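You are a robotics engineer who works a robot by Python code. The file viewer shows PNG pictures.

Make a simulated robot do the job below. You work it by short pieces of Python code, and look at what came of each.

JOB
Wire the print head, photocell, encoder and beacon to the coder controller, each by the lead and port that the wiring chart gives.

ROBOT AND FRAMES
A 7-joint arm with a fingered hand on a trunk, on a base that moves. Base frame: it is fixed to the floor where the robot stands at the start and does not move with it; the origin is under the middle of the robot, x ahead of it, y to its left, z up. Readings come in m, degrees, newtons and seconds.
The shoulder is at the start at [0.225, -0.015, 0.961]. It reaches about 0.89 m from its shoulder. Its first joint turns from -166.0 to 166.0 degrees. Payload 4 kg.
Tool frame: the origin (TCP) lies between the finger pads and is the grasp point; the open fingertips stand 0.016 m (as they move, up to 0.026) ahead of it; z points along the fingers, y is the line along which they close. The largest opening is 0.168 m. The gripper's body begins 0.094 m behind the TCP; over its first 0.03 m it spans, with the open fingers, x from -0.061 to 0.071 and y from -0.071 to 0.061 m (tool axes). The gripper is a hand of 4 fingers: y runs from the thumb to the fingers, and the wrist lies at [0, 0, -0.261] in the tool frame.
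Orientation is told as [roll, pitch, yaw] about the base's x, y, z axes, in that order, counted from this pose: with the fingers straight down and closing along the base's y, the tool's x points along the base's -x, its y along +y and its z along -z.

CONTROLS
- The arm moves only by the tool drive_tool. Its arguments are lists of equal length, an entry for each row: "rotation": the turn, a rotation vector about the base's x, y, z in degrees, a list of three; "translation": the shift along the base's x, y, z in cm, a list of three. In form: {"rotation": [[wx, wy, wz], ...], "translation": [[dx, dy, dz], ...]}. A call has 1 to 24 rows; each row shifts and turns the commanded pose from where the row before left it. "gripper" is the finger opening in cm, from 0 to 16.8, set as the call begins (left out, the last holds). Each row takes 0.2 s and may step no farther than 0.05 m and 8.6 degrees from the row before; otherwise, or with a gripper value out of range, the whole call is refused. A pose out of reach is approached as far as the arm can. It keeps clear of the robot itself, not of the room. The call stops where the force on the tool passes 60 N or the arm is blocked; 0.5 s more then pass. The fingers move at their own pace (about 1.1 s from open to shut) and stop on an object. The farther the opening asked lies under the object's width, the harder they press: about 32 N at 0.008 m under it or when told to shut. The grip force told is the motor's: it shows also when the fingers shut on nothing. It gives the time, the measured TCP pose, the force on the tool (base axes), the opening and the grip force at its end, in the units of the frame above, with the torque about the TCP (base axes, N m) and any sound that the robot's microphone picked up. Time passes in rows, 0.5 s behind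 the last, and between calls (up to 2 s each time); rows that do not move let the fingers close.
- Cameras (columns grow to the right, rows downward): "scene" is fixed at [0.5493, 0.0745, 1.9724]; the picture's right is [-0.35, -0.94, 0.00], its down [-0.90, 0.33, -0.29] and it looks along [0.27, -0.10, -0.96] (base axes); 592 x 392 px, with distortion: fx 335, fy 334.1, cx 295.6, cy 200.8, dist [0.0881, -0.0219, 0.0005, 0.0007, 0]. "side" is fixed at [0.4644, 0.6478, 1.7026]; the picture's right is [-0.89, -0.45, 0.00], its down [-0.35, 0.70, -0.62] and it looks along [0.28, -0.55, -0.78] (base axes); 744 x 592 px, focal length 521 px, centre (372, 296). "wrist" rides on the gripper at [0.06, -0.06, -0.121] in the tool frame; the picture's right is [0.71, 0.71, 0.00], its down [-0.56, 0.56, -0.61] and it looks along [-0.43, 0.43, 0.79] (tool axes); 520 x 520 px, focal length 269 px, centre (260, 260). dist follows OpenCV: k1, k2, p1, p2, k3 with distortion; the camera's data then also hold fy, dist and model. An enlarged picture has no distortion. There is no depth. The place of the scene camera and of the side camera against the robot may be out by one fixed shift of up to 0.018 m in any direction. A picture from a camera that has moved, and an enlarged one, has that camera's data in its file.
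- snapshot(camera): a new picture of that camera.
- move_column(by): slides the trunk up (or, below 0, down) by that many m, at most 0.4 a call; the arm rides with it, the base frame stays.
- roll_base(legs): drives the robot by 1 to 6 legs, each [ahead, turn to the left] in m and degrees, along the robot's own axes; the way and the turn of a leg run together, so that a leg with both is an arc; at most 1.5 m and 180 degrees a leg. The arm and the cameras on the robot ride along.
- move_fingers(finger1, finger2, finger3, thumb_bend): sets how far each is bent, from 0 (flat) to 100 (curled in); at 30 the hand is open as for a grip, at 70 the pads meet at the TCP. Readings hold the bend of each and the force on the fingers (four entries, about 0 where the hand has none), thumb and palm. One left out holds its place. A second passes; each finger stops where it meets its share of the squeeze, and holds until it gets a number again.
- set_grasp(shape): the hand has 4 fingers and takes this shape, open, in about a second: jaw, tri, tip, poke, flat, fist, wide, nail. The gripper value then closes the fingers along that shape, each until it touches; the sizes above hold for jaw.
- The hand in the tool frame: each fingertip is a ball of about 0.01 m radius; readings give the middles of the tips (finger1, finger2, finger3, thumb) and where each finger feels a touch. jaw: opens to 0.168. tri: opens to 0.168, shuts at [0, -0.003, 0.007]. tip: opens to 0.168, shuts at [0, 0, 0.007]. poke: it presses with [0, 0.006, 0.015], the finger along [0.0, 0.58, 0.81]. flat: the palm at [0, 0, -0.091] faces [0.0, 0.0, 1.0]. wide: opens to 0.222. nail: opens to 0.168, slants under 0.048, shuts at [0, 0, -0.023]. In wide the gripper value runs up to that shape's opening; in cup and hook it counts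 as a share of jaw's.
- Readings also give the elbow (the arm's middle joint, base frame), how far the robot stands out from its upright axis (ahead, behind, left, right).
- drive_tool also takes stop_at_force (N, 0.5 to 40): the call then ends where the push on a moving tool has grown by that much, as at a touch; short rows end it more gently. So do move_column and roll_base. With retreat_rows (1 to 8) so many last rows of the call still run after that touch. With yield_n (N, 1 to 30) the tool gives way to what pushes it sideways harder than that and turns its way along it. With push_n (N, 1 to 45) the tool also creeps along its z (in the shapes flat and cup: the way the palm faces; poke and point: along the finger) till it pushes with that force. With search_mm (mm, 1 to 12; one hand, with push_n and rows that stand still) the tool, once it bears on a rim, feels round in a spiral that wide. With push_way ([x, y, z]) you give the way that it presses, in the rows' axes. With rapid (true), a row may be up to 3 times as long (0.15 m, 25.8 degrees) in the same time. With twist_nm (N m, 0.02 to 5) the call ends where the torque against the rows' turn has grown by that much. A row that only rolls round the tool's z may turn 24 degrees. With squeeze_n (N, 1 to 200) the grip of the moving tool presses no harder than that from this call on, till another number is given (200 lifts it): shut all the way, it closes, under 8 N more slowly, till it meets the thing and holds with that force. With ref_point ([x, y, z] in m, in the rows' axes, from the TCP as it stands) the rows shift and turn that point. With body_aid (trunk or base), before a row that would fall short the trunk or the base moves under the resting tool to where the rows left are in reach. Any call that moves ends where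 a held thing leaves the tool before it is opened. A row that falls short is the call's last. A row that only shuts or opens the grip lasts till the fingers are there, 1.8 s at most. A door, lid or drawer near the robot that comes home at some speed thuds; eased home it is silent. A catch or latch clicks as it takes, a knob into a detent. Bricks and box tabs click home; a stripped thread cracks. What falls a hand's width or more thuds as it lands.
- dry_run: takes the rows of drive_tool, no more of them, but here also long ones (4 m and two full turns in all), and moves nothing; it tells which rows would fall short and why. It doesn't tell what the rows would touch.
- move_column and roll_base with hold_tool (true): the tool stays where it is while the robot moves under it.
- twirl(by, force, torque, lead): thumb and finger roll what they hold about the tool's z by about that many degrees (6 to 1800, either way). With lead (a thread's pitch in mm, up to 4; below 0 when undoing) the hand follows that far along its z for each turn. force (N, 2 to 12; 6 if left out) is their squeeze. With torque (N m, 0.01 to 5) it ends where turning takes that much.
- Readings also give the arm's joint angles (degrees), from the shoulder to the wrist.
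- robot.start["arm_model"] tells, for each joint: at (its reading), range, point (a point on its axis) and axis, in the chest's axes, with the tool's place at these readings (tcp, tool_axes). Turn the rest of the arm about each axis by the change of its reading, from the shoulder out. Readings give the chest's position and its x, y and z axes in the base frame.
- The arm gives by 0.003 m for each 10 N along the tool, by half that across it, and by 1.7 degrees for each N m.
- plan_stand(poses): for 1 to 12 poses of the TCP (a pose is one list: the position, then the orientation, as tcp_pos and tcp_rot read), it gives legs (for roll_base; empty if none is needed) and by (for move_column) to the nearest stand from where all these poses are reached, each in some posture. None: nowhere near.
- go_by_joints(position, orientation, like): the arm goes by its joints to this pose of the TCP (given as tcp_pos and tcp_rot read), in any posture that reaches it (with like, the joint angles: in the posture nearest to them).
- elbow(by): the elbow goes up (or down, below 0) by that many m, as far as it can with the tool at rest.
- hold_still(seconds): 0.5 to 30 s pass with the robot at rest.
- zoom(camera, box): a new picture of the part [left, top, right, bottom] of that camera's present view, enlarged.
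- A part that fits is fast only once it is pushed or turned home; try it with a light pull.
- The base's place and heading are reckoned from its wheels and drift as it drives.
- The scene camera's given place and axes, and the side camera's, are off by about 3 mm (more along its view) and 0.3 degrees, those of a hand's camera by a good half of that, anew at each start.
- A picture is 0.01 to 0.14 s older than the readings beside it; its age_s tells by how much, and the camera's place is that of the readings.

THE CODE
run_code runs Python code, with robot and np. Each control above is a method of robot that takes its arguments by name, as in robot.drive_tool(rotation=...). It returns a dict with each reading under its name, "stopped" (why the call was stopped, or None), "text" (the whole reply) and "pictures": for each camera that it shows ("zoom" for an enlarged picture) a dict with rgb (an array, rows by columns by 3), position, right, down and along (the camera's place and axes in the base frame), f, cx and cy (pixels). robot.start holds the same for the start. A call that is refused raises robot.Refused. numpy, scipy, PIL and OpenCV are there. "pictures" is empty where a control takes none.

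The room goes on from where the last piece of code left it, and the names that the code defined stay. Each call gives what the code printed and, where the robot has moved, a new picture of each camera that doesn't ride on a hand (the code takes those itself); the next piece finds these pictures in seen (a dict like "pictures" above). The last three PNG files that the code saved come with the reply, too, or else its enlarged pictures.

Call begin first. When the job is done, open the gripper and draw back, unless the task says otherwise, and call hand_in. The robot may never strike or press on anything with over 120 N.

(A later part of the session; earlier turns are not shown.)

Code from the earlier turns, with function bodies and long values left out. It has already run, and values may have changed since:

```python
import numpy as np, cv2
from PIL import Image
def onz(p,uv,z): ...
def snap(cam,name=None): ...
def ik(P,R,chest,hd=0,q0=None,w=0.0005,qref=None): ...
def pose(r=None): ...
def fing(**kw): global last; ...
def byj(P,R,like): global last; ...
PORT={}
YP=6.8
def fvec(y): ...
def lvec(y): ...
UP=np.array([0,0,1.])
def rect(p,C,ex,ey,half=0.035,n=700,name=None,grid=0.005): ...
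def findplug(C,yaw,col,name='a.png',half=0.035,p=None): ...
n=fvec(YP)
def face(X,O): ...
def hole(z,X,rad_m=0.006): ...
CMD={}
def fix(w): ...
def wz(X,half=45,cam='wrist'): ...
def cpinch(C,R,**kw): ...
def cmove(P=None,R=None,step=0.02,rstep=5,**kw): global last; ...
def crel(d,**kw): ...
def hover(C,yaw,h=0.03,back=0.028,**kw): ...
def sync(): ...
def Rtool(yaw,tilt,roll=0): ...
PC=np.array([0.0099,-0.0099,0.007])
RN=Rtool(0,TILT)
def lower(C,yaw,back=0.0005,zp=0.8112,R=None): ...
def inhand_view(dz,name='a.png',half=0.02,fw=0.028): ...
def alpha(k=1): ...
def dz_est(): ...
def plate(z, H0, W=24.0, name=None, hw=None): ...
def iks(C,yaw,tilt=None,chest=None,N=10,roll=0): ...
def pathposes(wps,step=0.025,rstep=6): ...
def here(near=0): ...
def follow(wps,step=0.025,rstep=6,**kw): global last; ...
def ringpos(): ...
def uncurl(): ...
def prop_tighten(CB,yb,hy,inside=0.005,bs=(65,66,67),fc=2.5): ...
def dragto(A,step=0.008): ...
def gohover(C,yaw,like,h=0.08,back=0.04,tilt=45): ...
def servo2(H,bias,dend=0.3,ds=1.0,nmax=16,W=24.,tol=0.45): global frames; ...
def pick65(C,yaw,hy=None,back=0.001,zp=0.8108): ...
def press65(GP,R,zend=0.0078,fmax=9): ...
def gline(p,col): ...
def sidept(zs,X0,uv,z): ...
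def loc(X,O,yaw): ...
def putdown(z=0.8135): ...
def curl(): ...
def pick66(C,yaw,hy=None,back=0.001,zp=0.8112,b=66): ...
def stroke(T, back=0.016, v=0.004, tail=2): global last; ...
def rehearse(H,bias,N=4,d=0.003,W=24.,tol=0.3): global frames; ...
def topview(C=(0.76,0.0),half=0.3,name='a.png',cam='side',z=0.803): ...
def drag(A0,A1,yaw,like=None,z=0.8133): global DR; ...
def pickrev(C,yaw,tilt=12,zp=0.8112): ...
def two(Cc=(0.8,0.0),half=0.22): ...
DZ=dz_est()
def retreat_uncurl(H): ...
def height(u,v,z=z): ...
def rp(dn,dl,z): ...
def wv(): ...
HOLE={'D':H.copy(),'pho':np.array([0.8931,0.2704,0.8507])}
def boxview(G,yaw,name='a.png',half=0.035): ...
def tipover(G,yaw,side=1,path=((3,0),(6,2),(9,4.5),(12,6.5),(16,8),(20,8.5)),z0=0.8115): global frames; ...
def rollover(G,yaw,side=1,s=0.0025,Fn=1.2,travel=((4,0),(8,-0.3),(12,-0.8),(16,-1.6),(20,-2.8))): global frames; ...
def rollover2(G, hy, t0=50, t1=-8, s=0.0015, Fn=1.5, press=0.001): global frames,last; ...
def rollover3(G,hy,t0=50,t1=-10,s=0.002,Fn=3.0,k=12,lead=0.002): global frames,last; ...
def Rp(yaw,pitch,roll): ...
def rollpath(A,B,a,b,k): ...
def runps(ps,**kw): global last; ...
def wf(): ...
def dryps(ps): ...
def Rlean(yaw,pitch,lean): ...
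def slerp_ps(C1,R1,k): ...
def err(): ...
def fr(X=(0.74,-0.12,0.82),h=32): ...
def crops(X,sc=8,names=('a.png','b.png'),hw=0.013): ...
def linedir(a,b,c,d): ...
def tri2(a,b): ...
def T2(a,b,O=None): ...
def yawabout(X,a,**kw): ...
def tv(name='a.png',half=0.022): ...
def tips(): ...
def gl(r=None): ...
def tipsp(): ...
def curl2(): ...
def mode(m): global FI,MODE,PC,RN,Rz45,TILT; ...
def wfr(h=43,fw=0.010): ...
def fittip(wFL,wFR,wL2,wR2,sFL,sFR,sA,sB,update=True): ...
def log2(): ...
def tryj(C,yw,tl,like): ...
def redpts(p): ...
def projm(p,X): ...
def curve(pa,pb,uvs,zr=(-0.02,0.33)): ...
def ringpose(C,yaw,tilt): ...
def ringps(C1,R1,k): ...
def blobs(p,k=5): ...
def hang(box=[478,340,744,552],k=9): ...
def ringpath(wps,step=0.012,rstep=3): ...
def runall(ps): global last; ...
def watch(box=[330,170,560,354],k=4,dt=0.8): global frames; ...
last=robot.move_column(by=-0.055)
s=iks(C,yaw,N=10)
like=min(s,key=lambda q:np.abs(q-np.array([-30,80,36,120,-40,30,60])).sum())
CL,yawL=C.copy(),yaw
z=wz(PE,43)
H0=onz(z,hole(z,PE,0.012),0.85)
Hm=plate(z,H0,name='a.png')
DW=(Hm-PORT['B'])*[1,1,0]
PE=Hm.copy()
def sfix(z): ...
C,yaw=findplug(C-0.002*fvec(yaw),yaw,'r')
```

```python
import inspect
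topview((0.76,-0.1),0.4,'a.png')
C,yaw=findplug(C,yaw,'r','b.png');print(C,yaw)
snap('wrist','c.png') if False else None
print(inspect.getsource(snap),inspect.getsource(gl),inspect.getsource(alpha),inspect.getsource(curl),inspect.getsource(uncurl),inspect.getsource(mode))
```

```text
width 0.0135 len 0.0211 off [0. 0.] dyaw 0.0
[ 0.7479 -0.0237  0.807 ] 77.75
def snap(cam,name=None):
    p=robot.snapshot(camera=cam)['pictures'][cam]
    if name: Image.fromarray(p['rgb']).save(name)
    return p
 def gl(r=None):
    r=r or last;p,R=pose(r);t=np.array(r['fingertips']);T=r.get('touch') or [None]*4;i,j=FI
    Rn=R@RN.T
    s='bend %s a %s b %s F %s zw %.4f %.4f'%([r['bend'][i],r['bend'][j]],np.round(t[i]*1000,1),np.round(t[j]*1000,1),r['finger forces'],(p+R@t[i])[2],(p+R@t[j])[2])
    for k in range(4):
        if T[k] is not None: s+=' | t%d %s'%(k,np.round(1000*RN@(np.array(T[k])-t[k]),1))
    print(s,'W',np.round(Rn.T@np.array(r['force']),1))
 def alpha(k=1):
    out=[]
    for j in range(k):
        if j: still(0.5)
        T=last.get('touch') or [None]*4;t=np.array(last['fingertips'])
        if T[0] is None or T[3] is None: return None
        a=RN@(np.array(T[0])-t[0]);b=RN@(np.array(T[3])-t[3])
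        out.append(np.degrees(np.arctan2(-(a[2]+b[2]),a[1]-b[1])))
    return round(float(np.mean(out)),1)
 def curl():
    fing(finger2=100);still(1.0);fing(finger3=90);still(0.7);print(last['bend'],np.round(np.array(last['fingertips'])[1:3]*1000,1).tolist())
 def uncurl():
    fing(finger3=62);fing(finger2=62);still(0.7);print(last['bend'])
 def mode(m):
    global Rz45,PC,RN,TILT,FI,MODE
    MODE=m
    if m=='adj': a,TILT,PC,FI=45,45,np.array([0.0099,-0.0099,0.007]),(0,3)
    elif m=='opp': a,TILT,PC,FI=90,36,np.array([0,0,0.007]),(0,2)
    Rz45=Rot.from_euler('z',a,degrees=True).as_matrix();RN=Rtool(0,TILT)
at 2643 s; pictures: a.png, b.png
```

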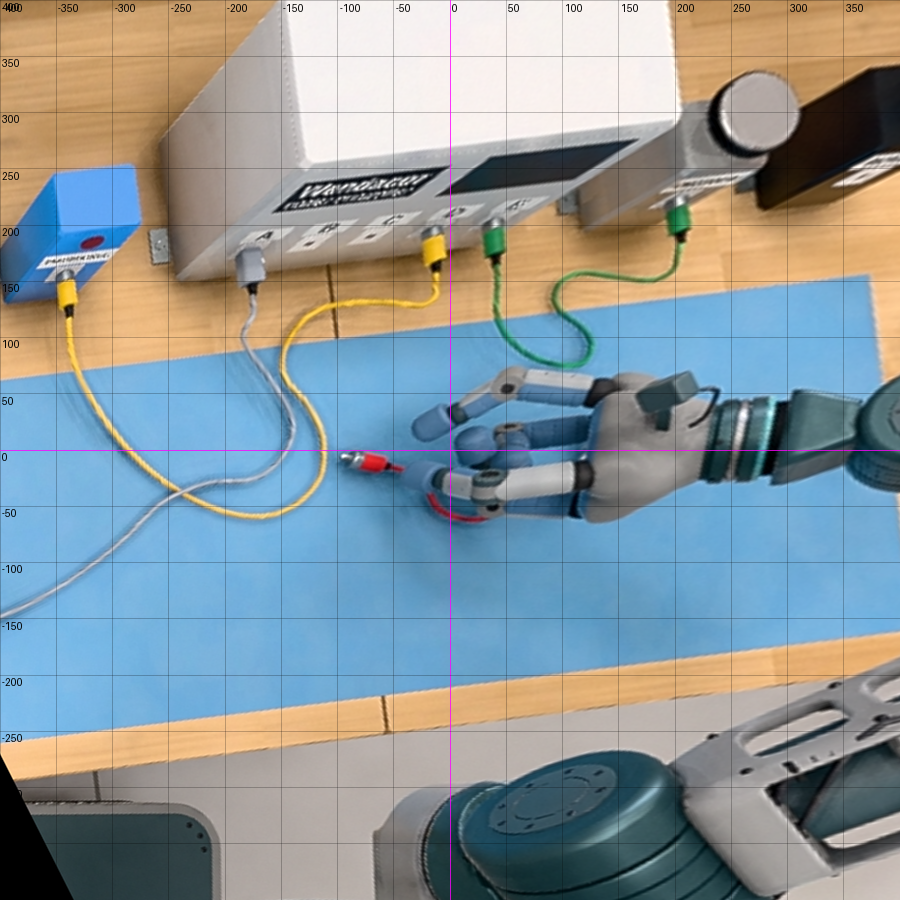

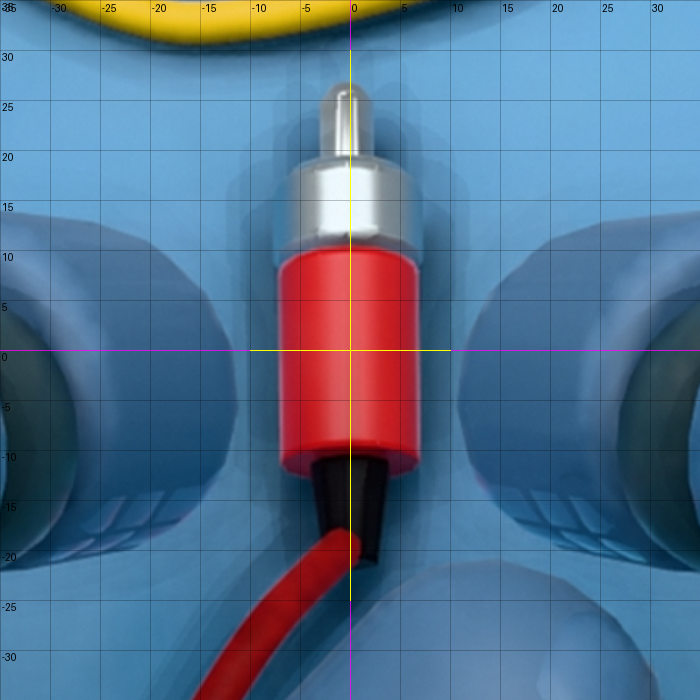

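```python
pick66(C,yaw)
DZ=dz_est();inhand_view(DZ);print(DZ)
```

```text
offset [-0.3  0.4 -0.1] [0.3 0.2 0.4]
bend [62.0, 62.0] a [26.2 -0.1  6.4] b [  0.3 -25.5   6.3] F [1.5, 0.1, 0.0, 0.0, 0.0, 0.0] zw 0.8156 0.8154 | t0 [ 0.   5.2 -5. ] W [ 1.3 -0.3  1.3]
bend [63.0, 64.0] a [23.5  0.3  7.6] b [ -1.1 -22.5   7.4] F [0.9, 0.0, 0.1, 0.0, 0.1, 0.0] zw 0.8129 0.8121 | t0 [-3.1  6.4 -2.7] W [ 0.  -0.1  0.5]
bend [63.0, 67.0] a [22.2  0.6  9.1] b [  0.  -12.7   5.8] F [12.4, 0.0, 0.0, 0.0, 14.8, 0.0] zw 0.8136 0.8115 | t0 [-2.3  5.4 -2.3] | t3 [ 3.6 -4.4 -2.4] W [1.2 1.5 6.2]
bend [65.0, 68.0] a [19.3  0.   8.5] b [ 0.4 -4.3  0.2] F [4.9, 0.0, 0.0, 0.1, 5.5, 0.0] zw 0.8188 0.8174 | t0 [-4.5  4.2 -6.1] | t3 [ 5.  -3.3 -5.4] W [0.2 0.2 3.1]
bend [65.0, 66.0] a [17.4  0.1  8.9] b [  0.4 -18.3   6.9] F [0.9, 0.1, 0.0, 0.0, 0.0, 0.0] zw 0.8170 0.8192 | t0 [-3.1  4.5 -4.6] W [ 0.2 -1.3  1. ]
pad mid [0.0146 0.0001 0.0034] alpha None
Traceback (most recent call last):
  File "code350", line 2, in <module>
    DZ=dz_est();inhand_view(DZ);print(DZ)
  File "code57", line 8, in dz_est
    print('pad mid',m,'alpha',a);return m[2]-0.0138*np.sin(np.radians(a))
                                                           ~~~~~~~~~~^^^
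TypeError: loop of ufunc does not support argument 0 of type NoneType which has no callable radians method
at 2654 s; pictures: scene, side
```

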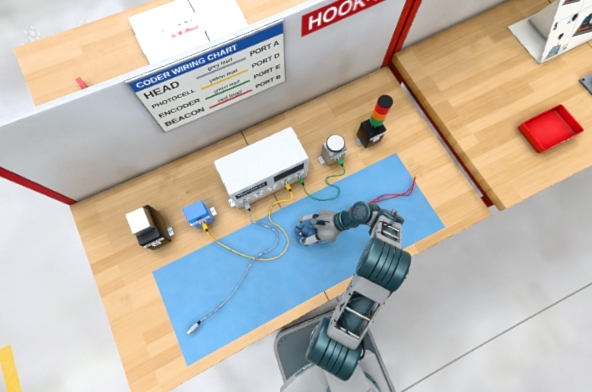

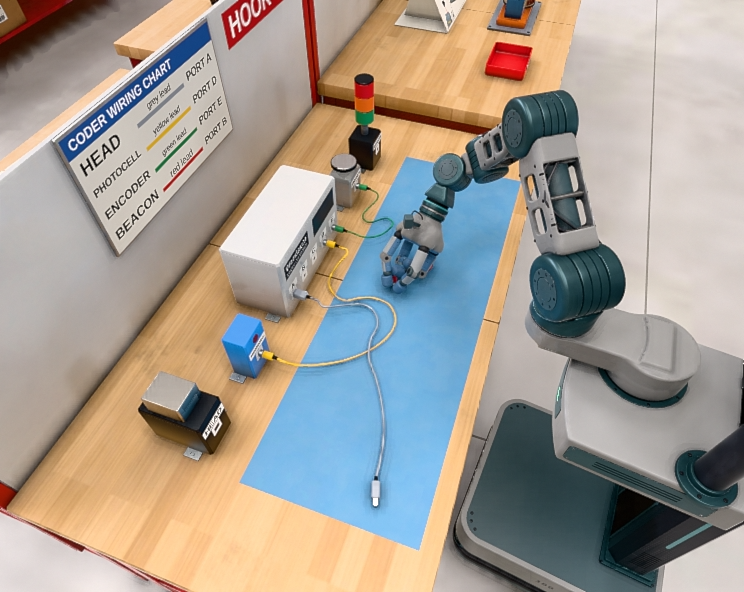

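```python
p=wz(C,75);rect(p,C,-lvec(yaw),fvec(yaw),half=0.045,name='a.png');snap('wrist','b.png');gl()
V=crops(C,names=('d.png','c.png'),hw=0.04)
```

```text
bend [65.0, 66.0] a [17.4  0.1  8.9] b [  0.4 -18.3   6.9] F [0.9, 0.1, 0.0, 0.0, 0.0, 0.0] zw 0.8170 0.8192 | t0 [-3.1  4.5 -4.6] W [ 0.2 -1.3  1. ]
at 2655 s; pictures: b.png, d.png, c.png
```

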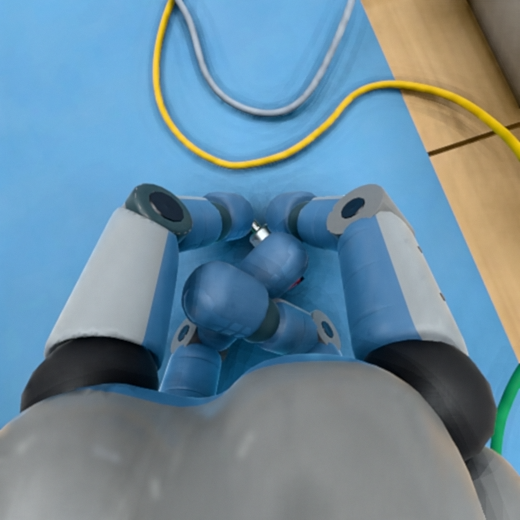

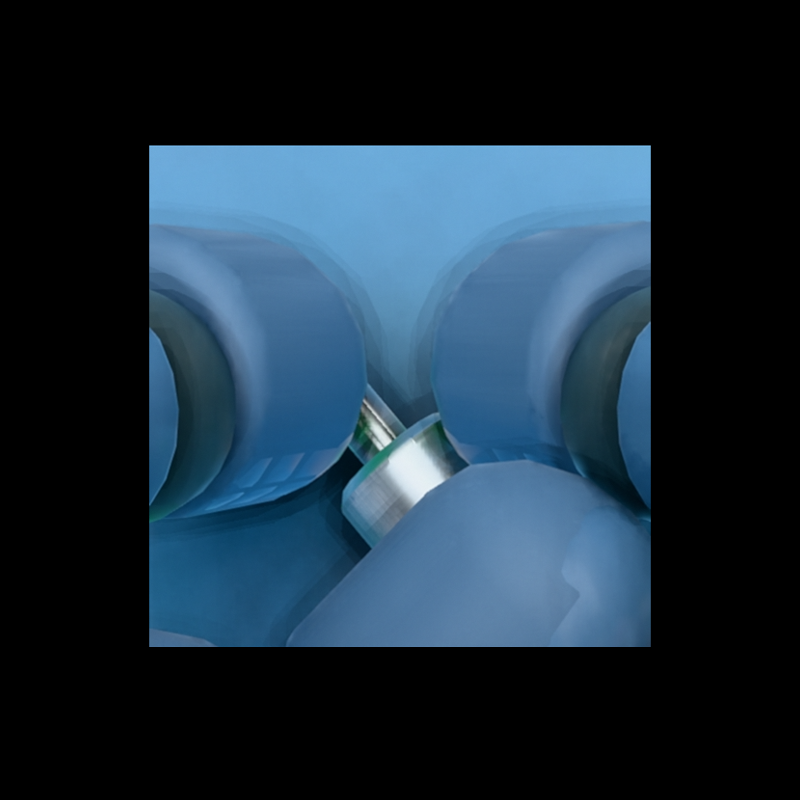

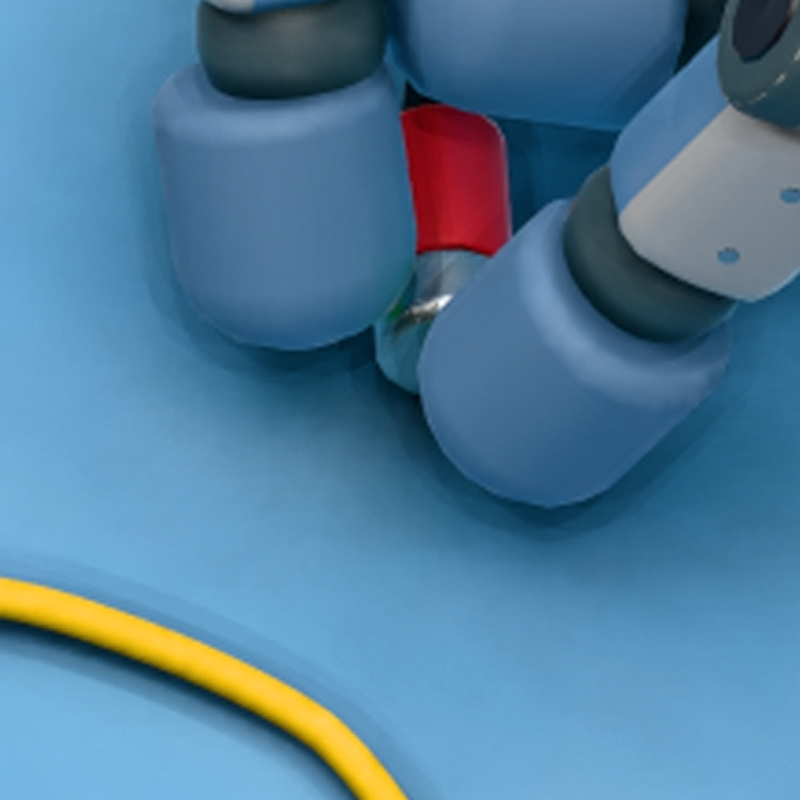

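```python
crel([0,0,0.012],step=0.004);fing(finger1=62,thumb_bend=62)
hover(C,yaw,h=0.045,back=0.04);gl()
p=wz(C,75);rect(p,C,-lvec(yaw),fvec(yaw),half=0.05,name='a.png');snap('wrist','b.png')
topview((0.73,-0.08),0.15,'c.png')
```

```text
bend [62.0, 62.0] a [25.7 -1.1  7. ] b [ -0.4 -26.3   6.7] F [0.1, 0.0, 0.0, 0.0, 0.0, 0.0] zw 0.8552 0.8550 W [0.8 0.9 0.5]
at 2658 s; pictures: scene, side, a.png, b.png, c.png
```

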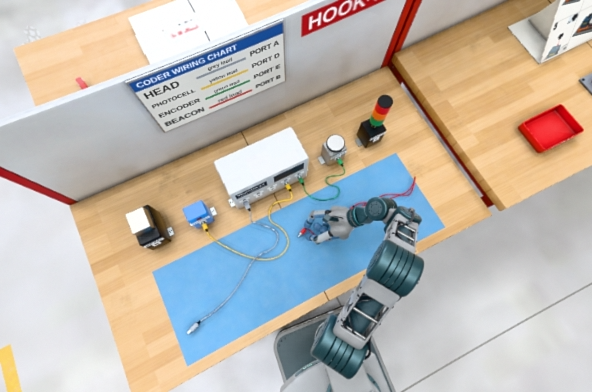

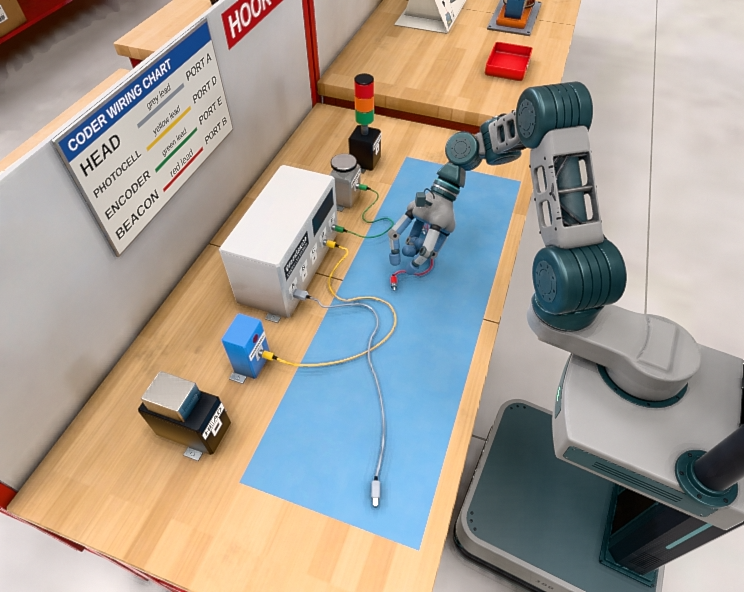

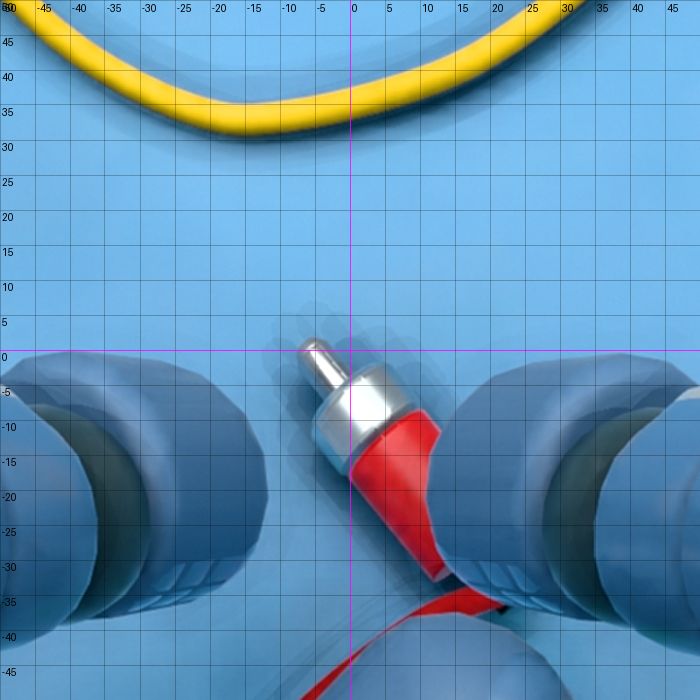

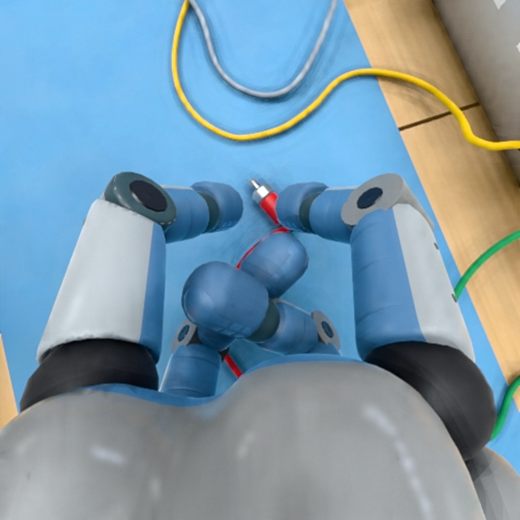

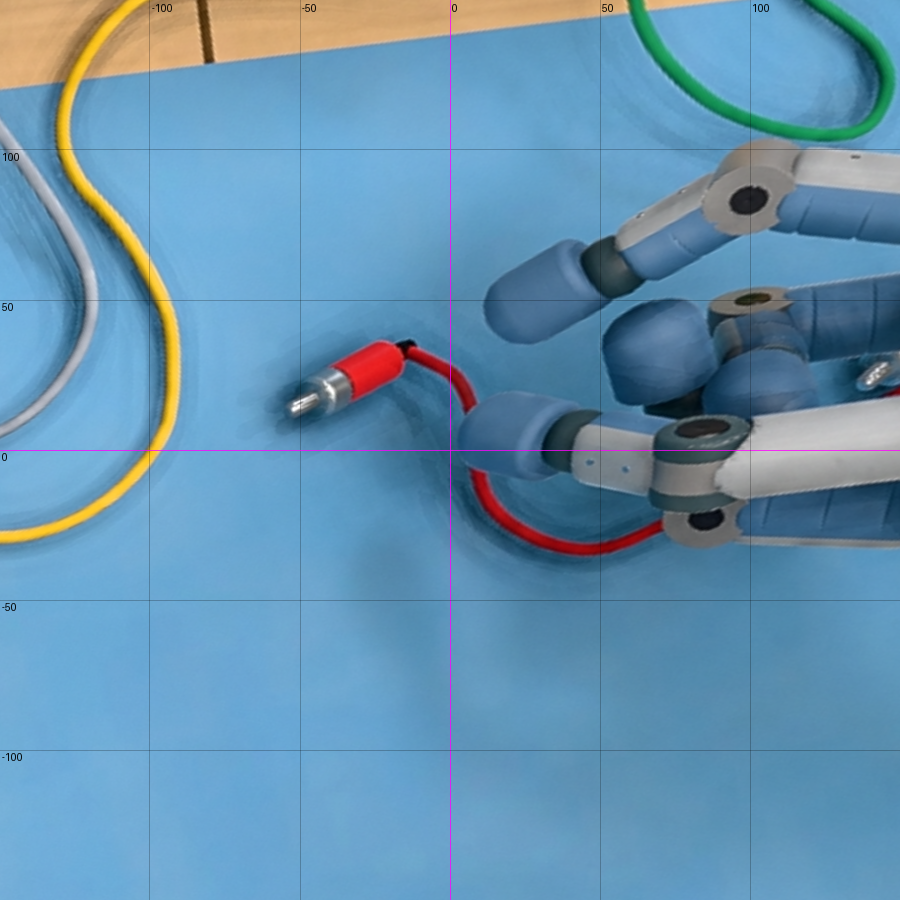

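```python
C=C-0.010*lvec(yaw)-0.020*fvec(yaw);yaw=yaw+36
print(C,yaw)
follow([here(80),(C+[0,0,0.07]-0.08*fvec(100),100,45)],step=0.015,rstep=4)
V=crops(C-0.02*fvec(yaw),hw=0.06);print(last['joint angles'])
```

```text
[ 0.7534 -0.0454  0.807 ] 113.75
[28.0, 12.4, 57.2, 70.7, -84.5, 59.3, 75.1]
[28.0, 12.4, 57.2, 70.7, -84.5, 59.3, 75.1]
at 2660 s; pictures: scene, side, a.png, b.png
```

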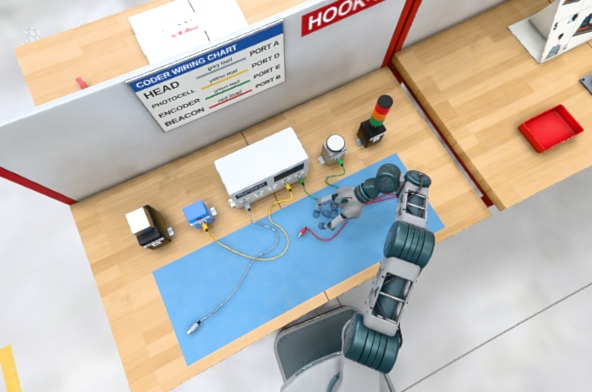

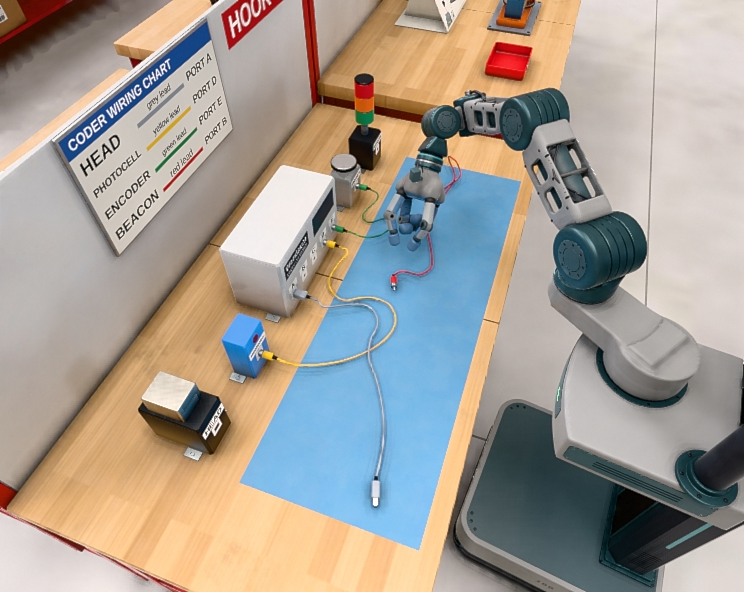

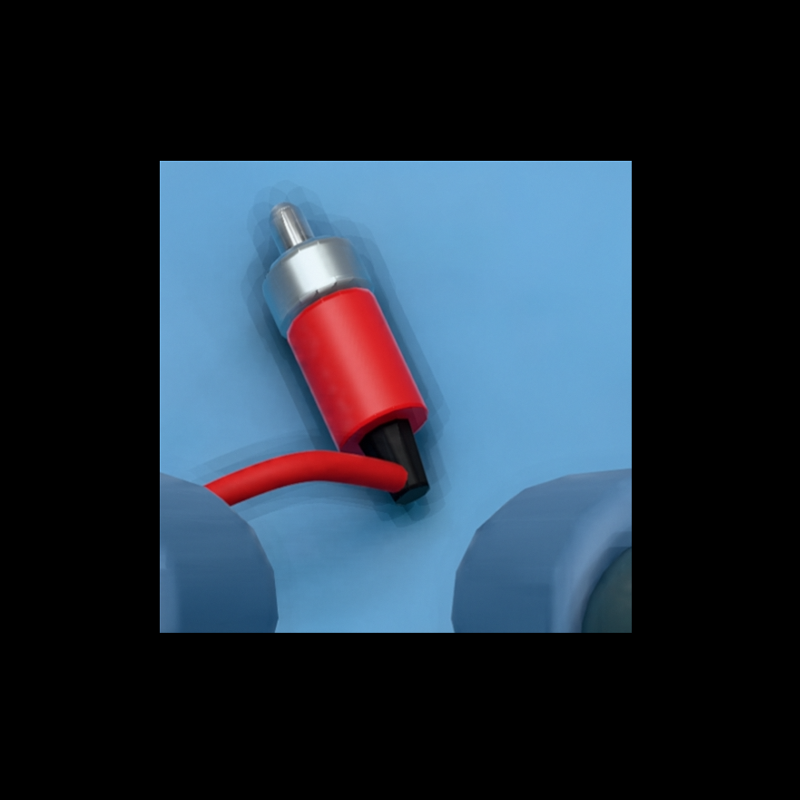

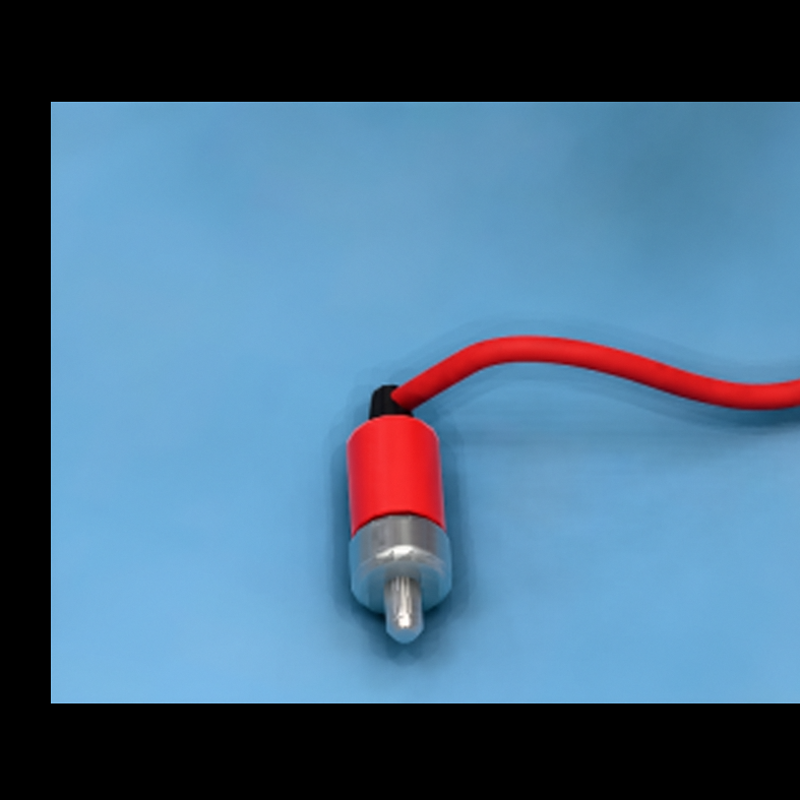

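```python
for a,b in [((400,478),(400,398)),((305,465),(490,355)),((215,495),(590,355)),((285,207),(404,636)),((413,493),(388,388))]:
    A,B=tri2(a,b);print(np.round(A,4),np.round(1000*(B-A),1))
C,yaw=findplug(C,yaw,'r','a.png');print(C,yaw)
t=np.array(last['fingertips']);print(np.round(1000*(RN@(t-PC).T).T,1))
print(last['text'])
```

```text
[ 0.7631 -0.0718  0.7977] [1.6 0.5 0.1]
[ 0.7495 -0.0771  0.8092] [2.9 1.1 0.1]
[ 0.7372 -0.0838  0.809 ] [ 1.9  0.8 -0. ]
[ 0.7375 -0.0312  0.7987] [6.6 2.3 0.3]
[ 0.7654 -0.0735  0.7968] [2.  0.6 0.2]
width 0.0145 len 0.0225 off [-0.0057 -0.0122] dyaw 10.0
[ 0.7531 -0.0588  0.807 ] 123.75
[[  3.5 -17.4   3.5]
 [-41.8  16.1  46. ]
 [-23.9 -12.   21.5]
 [  2.8  18.9   3.3]]
t: 2659.7
tcp_pos: [0.7605, -0.1199, 0.8644]
tcp_rot: [-35.1, 29.8, -141.3]
force: [-0.3, 1.0, -0.3]
moment: [0.0, -0.01, 0.02]
gripper_width: 0.0218
grip_force: 0.0
shape: fingers
bend: [62.0, 100.0, 88.0, 62.0]
finger forces: [0.0, 0.0, 0.0, 0.0, 0.1, 0.0]
fingertips: [[0.0257, -0.0011, 0.007], [0.0006, -0.0234, -0.0551], [0.0172, -0.0002, -0.0251], [-0.0004, -0.0263, 0.0067]]
joint angles: [28.0, 12.4, 57.2, 70.7, -84.5, 59.3, 75.1]
elbow: [0.5733, -0.2334, 1.1536]
out of reach, approached as far as the arm can: row 5 (row 5: joint 5 at its end (1 is at the shoulder); short by 0.009 m and 3.0 degrees)
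joints allow a turn about the tool's z of: [90.0, -250.0]
trunk travel left (down, up): [-0.528, 0.062]
robot x, y, heading: [0.1884, -0.0015, 0.1]
stands out: [0.639, 0.255, 0.267, 0.418]
chest position: [0.1861, -0.0, 1.0421]
chest axes: [[1.0, 0.001, -0.0001], [-0.001, 1.0, -0.0001], [0.0001, 0.0001, 1.0]]
at 2660 s; pictures: a.png
```

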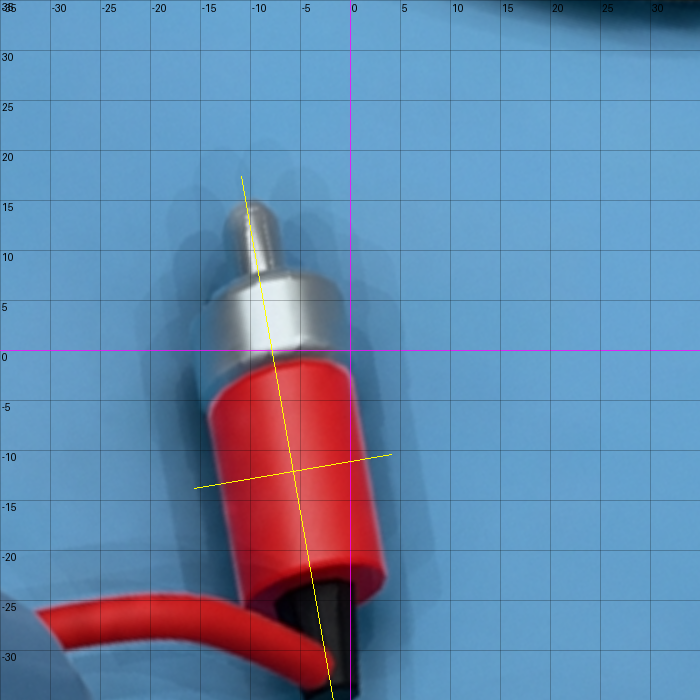

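```python
CMD['P'],CMD['R']=pose()
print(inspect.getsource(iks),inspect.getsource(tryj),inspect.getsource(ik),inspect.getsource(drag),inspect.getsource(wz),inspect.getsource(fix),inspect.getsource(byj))
C,yaw=findplug(C,yaw,'r','a.png');print(C,yaw)
for y in (90,100,110,120,-60):
    print(y);iks(C,y)
```

```text
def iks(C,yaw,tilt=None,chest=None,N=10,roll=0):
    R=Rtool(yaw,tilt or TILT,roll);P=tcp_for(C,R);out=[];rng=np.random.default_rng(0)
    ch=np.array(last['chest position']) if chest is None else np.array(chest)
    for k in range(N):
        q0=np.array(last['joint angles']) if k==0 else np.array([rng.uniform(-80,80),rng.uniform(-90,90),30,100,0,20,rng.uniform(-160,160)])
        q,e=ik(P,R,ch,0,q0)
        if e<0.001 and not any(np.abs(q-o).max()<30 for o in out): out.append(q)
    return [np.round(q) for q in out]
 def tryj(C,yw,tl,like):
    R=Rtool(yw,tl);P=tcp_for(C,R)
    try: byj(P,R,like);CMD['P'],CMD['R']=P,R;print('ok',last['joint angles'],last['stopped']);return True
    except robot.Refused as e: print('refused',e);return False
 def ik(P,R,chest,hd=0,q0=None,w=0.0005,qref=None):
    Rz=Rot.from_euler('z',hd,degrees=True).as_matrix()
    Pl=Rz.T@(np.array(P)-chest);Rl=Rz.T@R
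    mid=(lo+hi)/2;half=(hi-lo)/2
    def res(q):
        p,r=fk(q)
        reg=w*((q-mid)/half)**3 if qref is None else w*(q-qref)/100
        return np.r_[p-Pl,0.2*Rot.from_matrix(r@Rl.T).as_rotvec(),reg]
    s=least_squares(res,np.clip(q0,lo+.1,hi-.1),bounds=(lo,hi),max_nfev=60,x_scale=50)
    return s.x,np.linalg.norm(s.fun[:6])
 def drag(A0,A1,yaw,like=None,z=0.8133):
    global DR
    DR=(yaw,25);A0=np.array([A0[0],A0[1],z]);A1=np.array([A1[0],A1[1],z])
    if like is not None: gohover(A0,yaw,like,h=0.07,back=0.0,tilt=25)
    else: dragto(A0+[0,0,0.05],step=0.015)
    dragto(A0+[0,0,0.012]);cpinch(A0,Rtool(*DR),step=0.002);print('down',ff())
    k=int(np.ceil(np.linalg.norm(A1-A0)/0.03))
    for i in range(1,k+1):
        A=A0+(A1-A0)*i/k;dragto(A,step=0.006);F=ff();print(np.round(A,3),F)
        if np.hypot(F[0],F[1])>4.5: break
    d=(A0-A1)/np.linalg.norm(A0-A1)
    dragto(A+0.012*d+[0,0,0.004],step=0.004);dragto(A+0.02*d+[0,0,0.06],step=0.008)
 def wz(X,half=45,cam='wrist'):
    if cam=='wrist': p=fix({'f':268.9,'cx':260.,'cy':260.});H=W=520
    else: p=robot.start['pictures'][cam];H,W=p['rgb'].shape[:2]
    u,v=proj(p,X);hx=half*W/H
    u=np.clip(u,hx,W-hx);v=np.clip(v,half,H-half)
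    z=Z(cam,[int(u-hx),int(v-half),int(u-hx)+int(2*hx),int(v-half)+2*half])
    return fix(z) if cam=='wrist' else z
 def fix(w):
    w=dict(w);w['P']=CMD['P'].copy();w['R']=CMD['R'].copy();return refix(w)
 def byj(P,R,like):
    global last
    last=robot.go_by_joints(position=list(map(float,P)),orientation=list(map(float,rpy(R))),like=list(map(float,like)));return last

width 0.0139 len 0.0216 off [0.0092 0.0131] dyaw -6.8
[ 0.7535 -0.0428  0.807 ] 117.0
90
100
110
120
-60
at 2660 s; pictures: a.png
```

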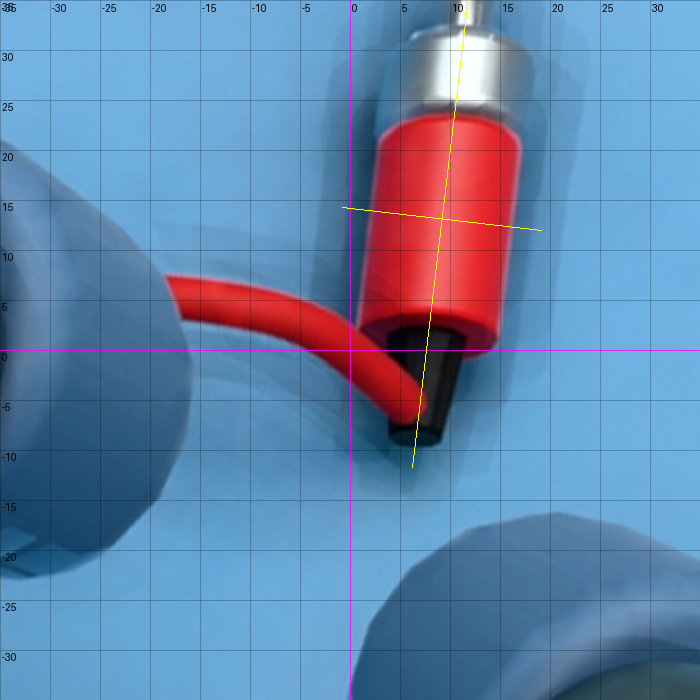

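```python
for y in (100,117,-63):
    for tl in (45,35):
        print(y,tl,[q.tolist() for q in iks(C,y,tl)])
for tl in (45,38,35,30):
    R=Rtool(0,tl);t=np.array(last['fingertips']);print(tl,np.round(1000*(R@(t-PC).T).T,1).tolist())
```

```text
100 45 [[26.0, 5.0, 57.0, 84.0, -64.0, 54.0, 52.0]]
100 35 [[1.0, 36.0, 48.0, 91.0, -49.0, 59.0, 38.0], [33.0, -9.0, 46.0, 94.0, -48.0, 50.0, 46.0]]
117 45 []
117 35 [[19.0, 7.0, 54.0, 79.0, -56.0, 65.0, 40.0]]
-63 45 [[-117.0, 112.0, 66.0, 60.0, 46.0, 24.0, 172.0], [22.0, -69.0, 41.0, 119.0, 49.0, 28.0, -137.0], [-25.0, -0.0, 35.0, 133.0, 45.0, 7.0, -145.0], [79.0, -125.0, 81.0, 35.0, 82.0, 48.0, 172.0]]
-63 35 [[-107.0, 108.0, 58.0, 68.0, 36.0, 30.0, 172.0], [29.0, -70.0, 35.0, 117.0, 40.0, 31.0, -142.0], [-16.0, -5.0, 26.0, 134.0, 36.0, 13.0, -151.0], [86.0, -127.0, 76.0, 35.0, 73.0, 55.0, 172.0]]
45 [[3.5, -17.4, 3.5], [-41.8, 16.1, 46.0], [-23.9, -12.0, 21.5], [2.8, 18.9, 3.3]]
38 [[3.9, -17.4, 3.0], [-35.9, 16.1, 50.8], [-21.1, -12.0, 24.3], [3.2, 18.9, 2.9]]
35 [[4.1, -17.4, 2.8], [-33.2, 16.1, 52.6], [-19.8, -12.0, 25.3], [3.4, 18.9, 2.7]]
30 [[4.3, -17.4, 2.5], [-28.5, 16.1, 55.3], [-17.5, -12.0, 27.0], [3.6, 18.9, 2.4]]
at 2660 s; pictures: none, as the robot has not moved
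```

```python
hy=114
tryj(C+[0,0,0.055]-0.025*fvec(hy),hy,35,[19,7,54,79,-56,65,40])
cpinch(C+[0,0,0.04]-0.018*fvec(hy),Rtool(hy,35),step=0.008);cmove()
print(last['joint angles'],np.round(1000*(pose()[0]-CMD['P']),1))
C,yaw=findplug(C,yaw,'r','a.png');print(C,yaw)
```

```text
ok [-20.7, 45.9, 68.6, 36.4, 60.7, 115.3, -67.8] None
[-22.6, 47.6, 70.9, 35.2, 62.9, 114.9, -70.0] [ 0.6 -0.7  0.7]
width 0.0135 len 0.0203 off [-0.0005 -0.003 ] dyaw 0.0
[ 0.7544 -0.0457  0.807 ] 117.0
at 2664 s; pictures: scene, side, a.png
```

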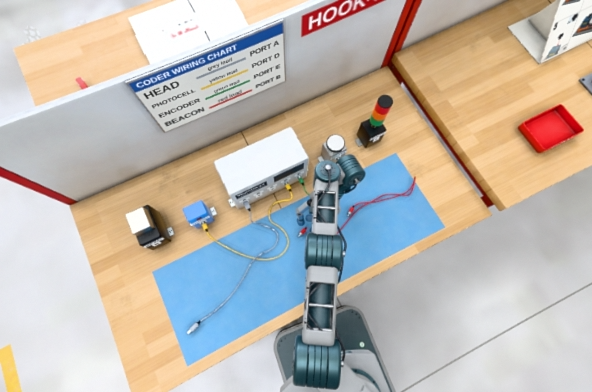

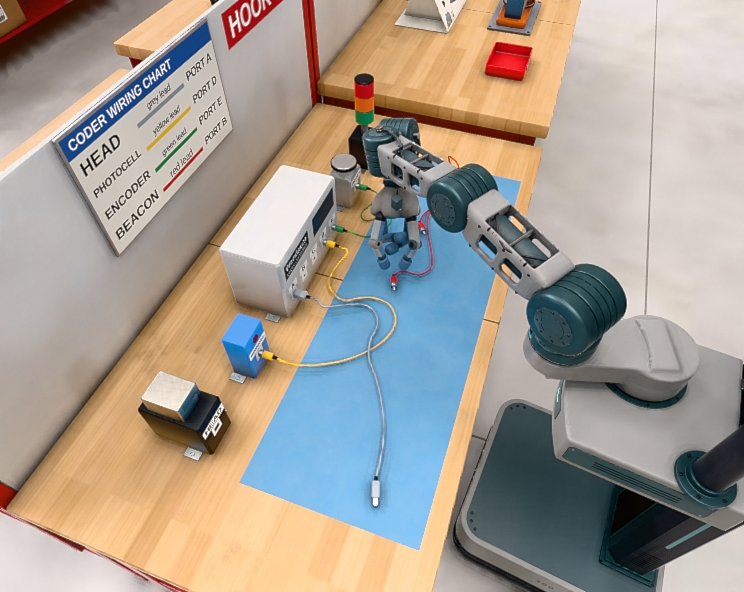

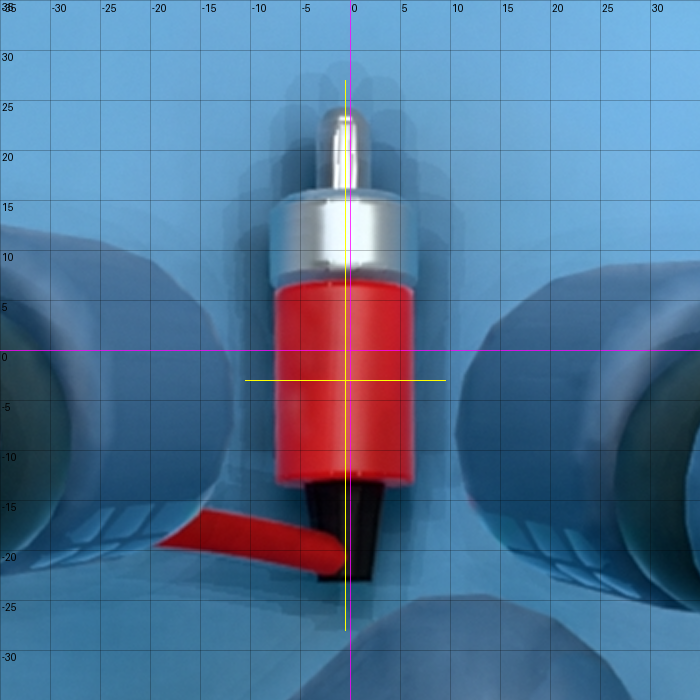

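```python
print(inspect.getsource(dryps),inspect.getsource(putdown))
G=np.array([C[0],C[1],0.8110])+0.005*fvec(yaw)
B0=C-0.018*fvec(yaw);B0[2]=0.813
wps=[here(110),(G,115,35)]+[(B0+(0.023+0.018*(117-y)/92)*fvec(y),y,35+10*(117-y)/92) for y in (95,70,45,25)]
ps=pathposes(wps,0.02,7);print(len(ps));print(dryps(ps))
```

```text
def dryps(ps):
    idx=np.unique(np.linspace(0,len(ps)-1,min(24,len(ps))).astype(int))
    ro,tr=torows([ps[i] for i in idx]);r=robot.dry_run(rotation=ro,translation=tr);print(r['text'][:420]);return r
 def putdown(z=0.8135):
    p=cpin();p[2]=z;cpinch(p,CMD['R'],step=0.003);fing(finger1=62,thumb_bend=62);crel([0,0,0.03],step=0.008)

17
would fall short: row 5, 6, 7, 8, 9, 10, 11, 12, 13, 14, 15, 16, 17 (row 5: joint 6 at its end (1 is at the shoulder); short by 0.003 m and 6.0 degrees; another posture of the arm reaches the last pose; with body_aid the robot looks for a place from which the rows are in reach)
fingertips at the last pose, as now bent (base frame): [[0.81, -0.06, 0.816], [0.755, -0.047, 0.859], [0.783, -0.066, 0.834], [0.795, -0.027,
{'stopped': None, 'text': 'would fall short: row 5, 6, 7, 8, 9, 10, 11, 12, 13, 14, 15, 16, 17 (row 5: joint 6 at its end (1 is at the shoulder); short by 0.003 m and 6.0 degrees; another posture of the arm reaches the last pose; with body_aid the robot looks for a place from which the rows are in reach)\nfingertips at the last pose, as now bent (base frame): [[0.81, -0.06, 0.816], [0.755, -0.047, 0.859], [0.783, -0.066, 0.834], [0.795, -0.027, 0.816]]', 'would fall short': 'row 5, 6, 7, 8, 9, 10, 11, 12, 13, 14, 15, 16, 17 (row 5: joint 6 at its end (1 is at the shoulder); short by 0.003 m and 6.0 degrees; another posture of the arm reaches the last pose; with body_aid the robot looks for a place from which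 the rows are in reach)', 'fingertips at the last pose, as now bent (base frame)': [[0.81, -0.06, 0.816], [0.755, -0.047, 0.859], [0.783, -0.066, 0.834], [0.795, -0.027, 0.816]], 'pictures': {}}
at 2664 s; pictures: scene, side
```

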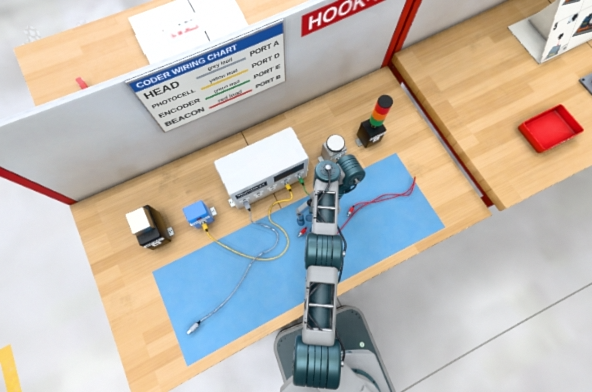

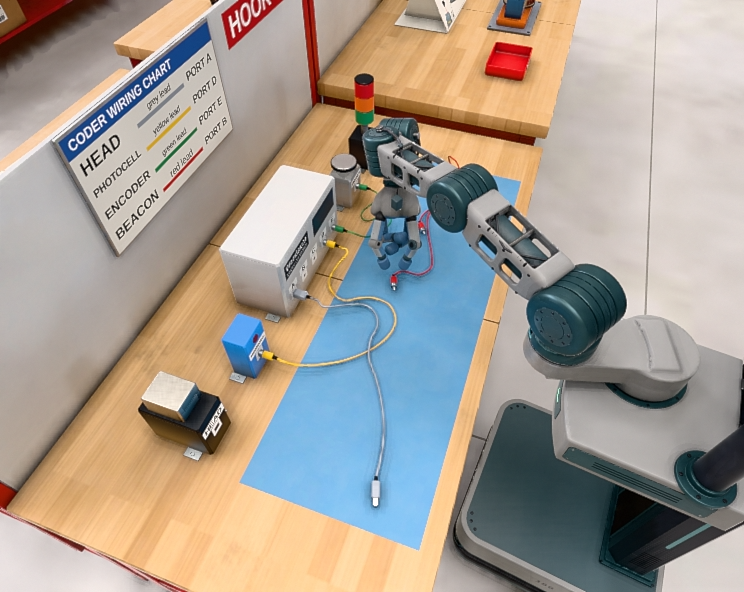

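```python
crel([0,0,0.05],step=0.015)
tryj(C+[0,0,0.08]-0.02*fvec(80),80,35,[-1,51,43,104,-58,48,48])
w0=[here(80),(C+[0,0,0.04]-0.018*fvec(112),112,32)]
wps=w0+[(G,114,32)]+[(B0+(0.023+0.018*(117-y)/92)*fvec(y),y,32+13*(117-y)/92) for y in (95,70,45,25)]
ps=pathposes(wps,0.02,7);print(len(ps));r=dryps(ps)
```

```text
ok [-4.6, 51.5, 34.4, 97.6, -57.6, 57.1, 55.4] None
22
every row is in reach
fingertips at the last pose, as now bent (base frame): [[0.811, -0.06, 0.817], [0.755, -0.047, 0.86], [0.783, -0.065, 0.835], [0.795, -0.026, 0.817]]
at 2669 s; pictures: scene, side
```

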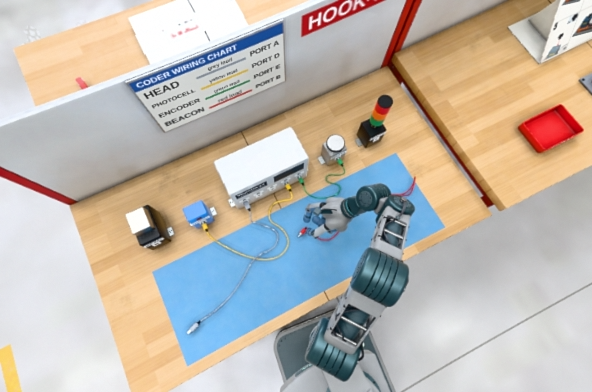

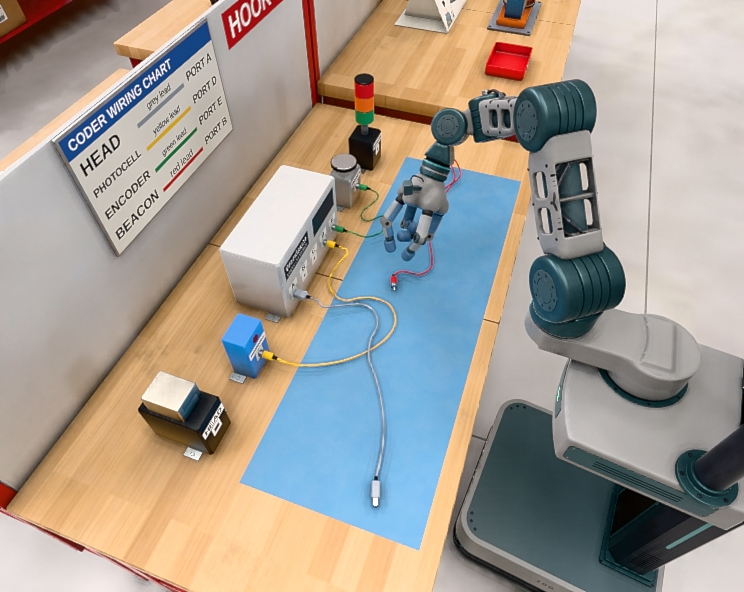

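```python
follow([here(80),(C+[0,0,0.04]-0.018*fvec(114),114,32)],step=0.012,rstep=4);cmove()
C,yaw=findplug(C,yaw,'r','a.png');print(C,yaw,np.round(1000*(pose()[0]-CMD['P']),1))
lower(C,yaw,back=-0.007,zp=0.8112,R=Rtool(115,32))
p=wz(C,75);rect(p,C,-lvec(yaw),fvec(yaw),half=0.035,name='b.png')
```

```text
[6.5, 26.2, 53.2, 71.7, -68.0, 71.8, 50.9]
width 0.0136 len 0.0204 off [-0.0001 -0.    ] dyaw 0.0
[ 0.7543 -0.0458  0.807 ] 117.0 [-0.4 -0.5 -1. ]
offset [-0.3 -0.1  0.1] [0.8 0.7 0.8]
bend [62.0, 63.0] a [25.7 -1.1  7. ] b [ -0.4 -26.3   6.7] F [0.0, 0.0, 0.0, 0.0, 0.1, 0.0] zw 0.8132 0.8131 W [ 0.2  0.5 -0.2]
at 2677 s; pictures: scene, side, a.png, b.png
```

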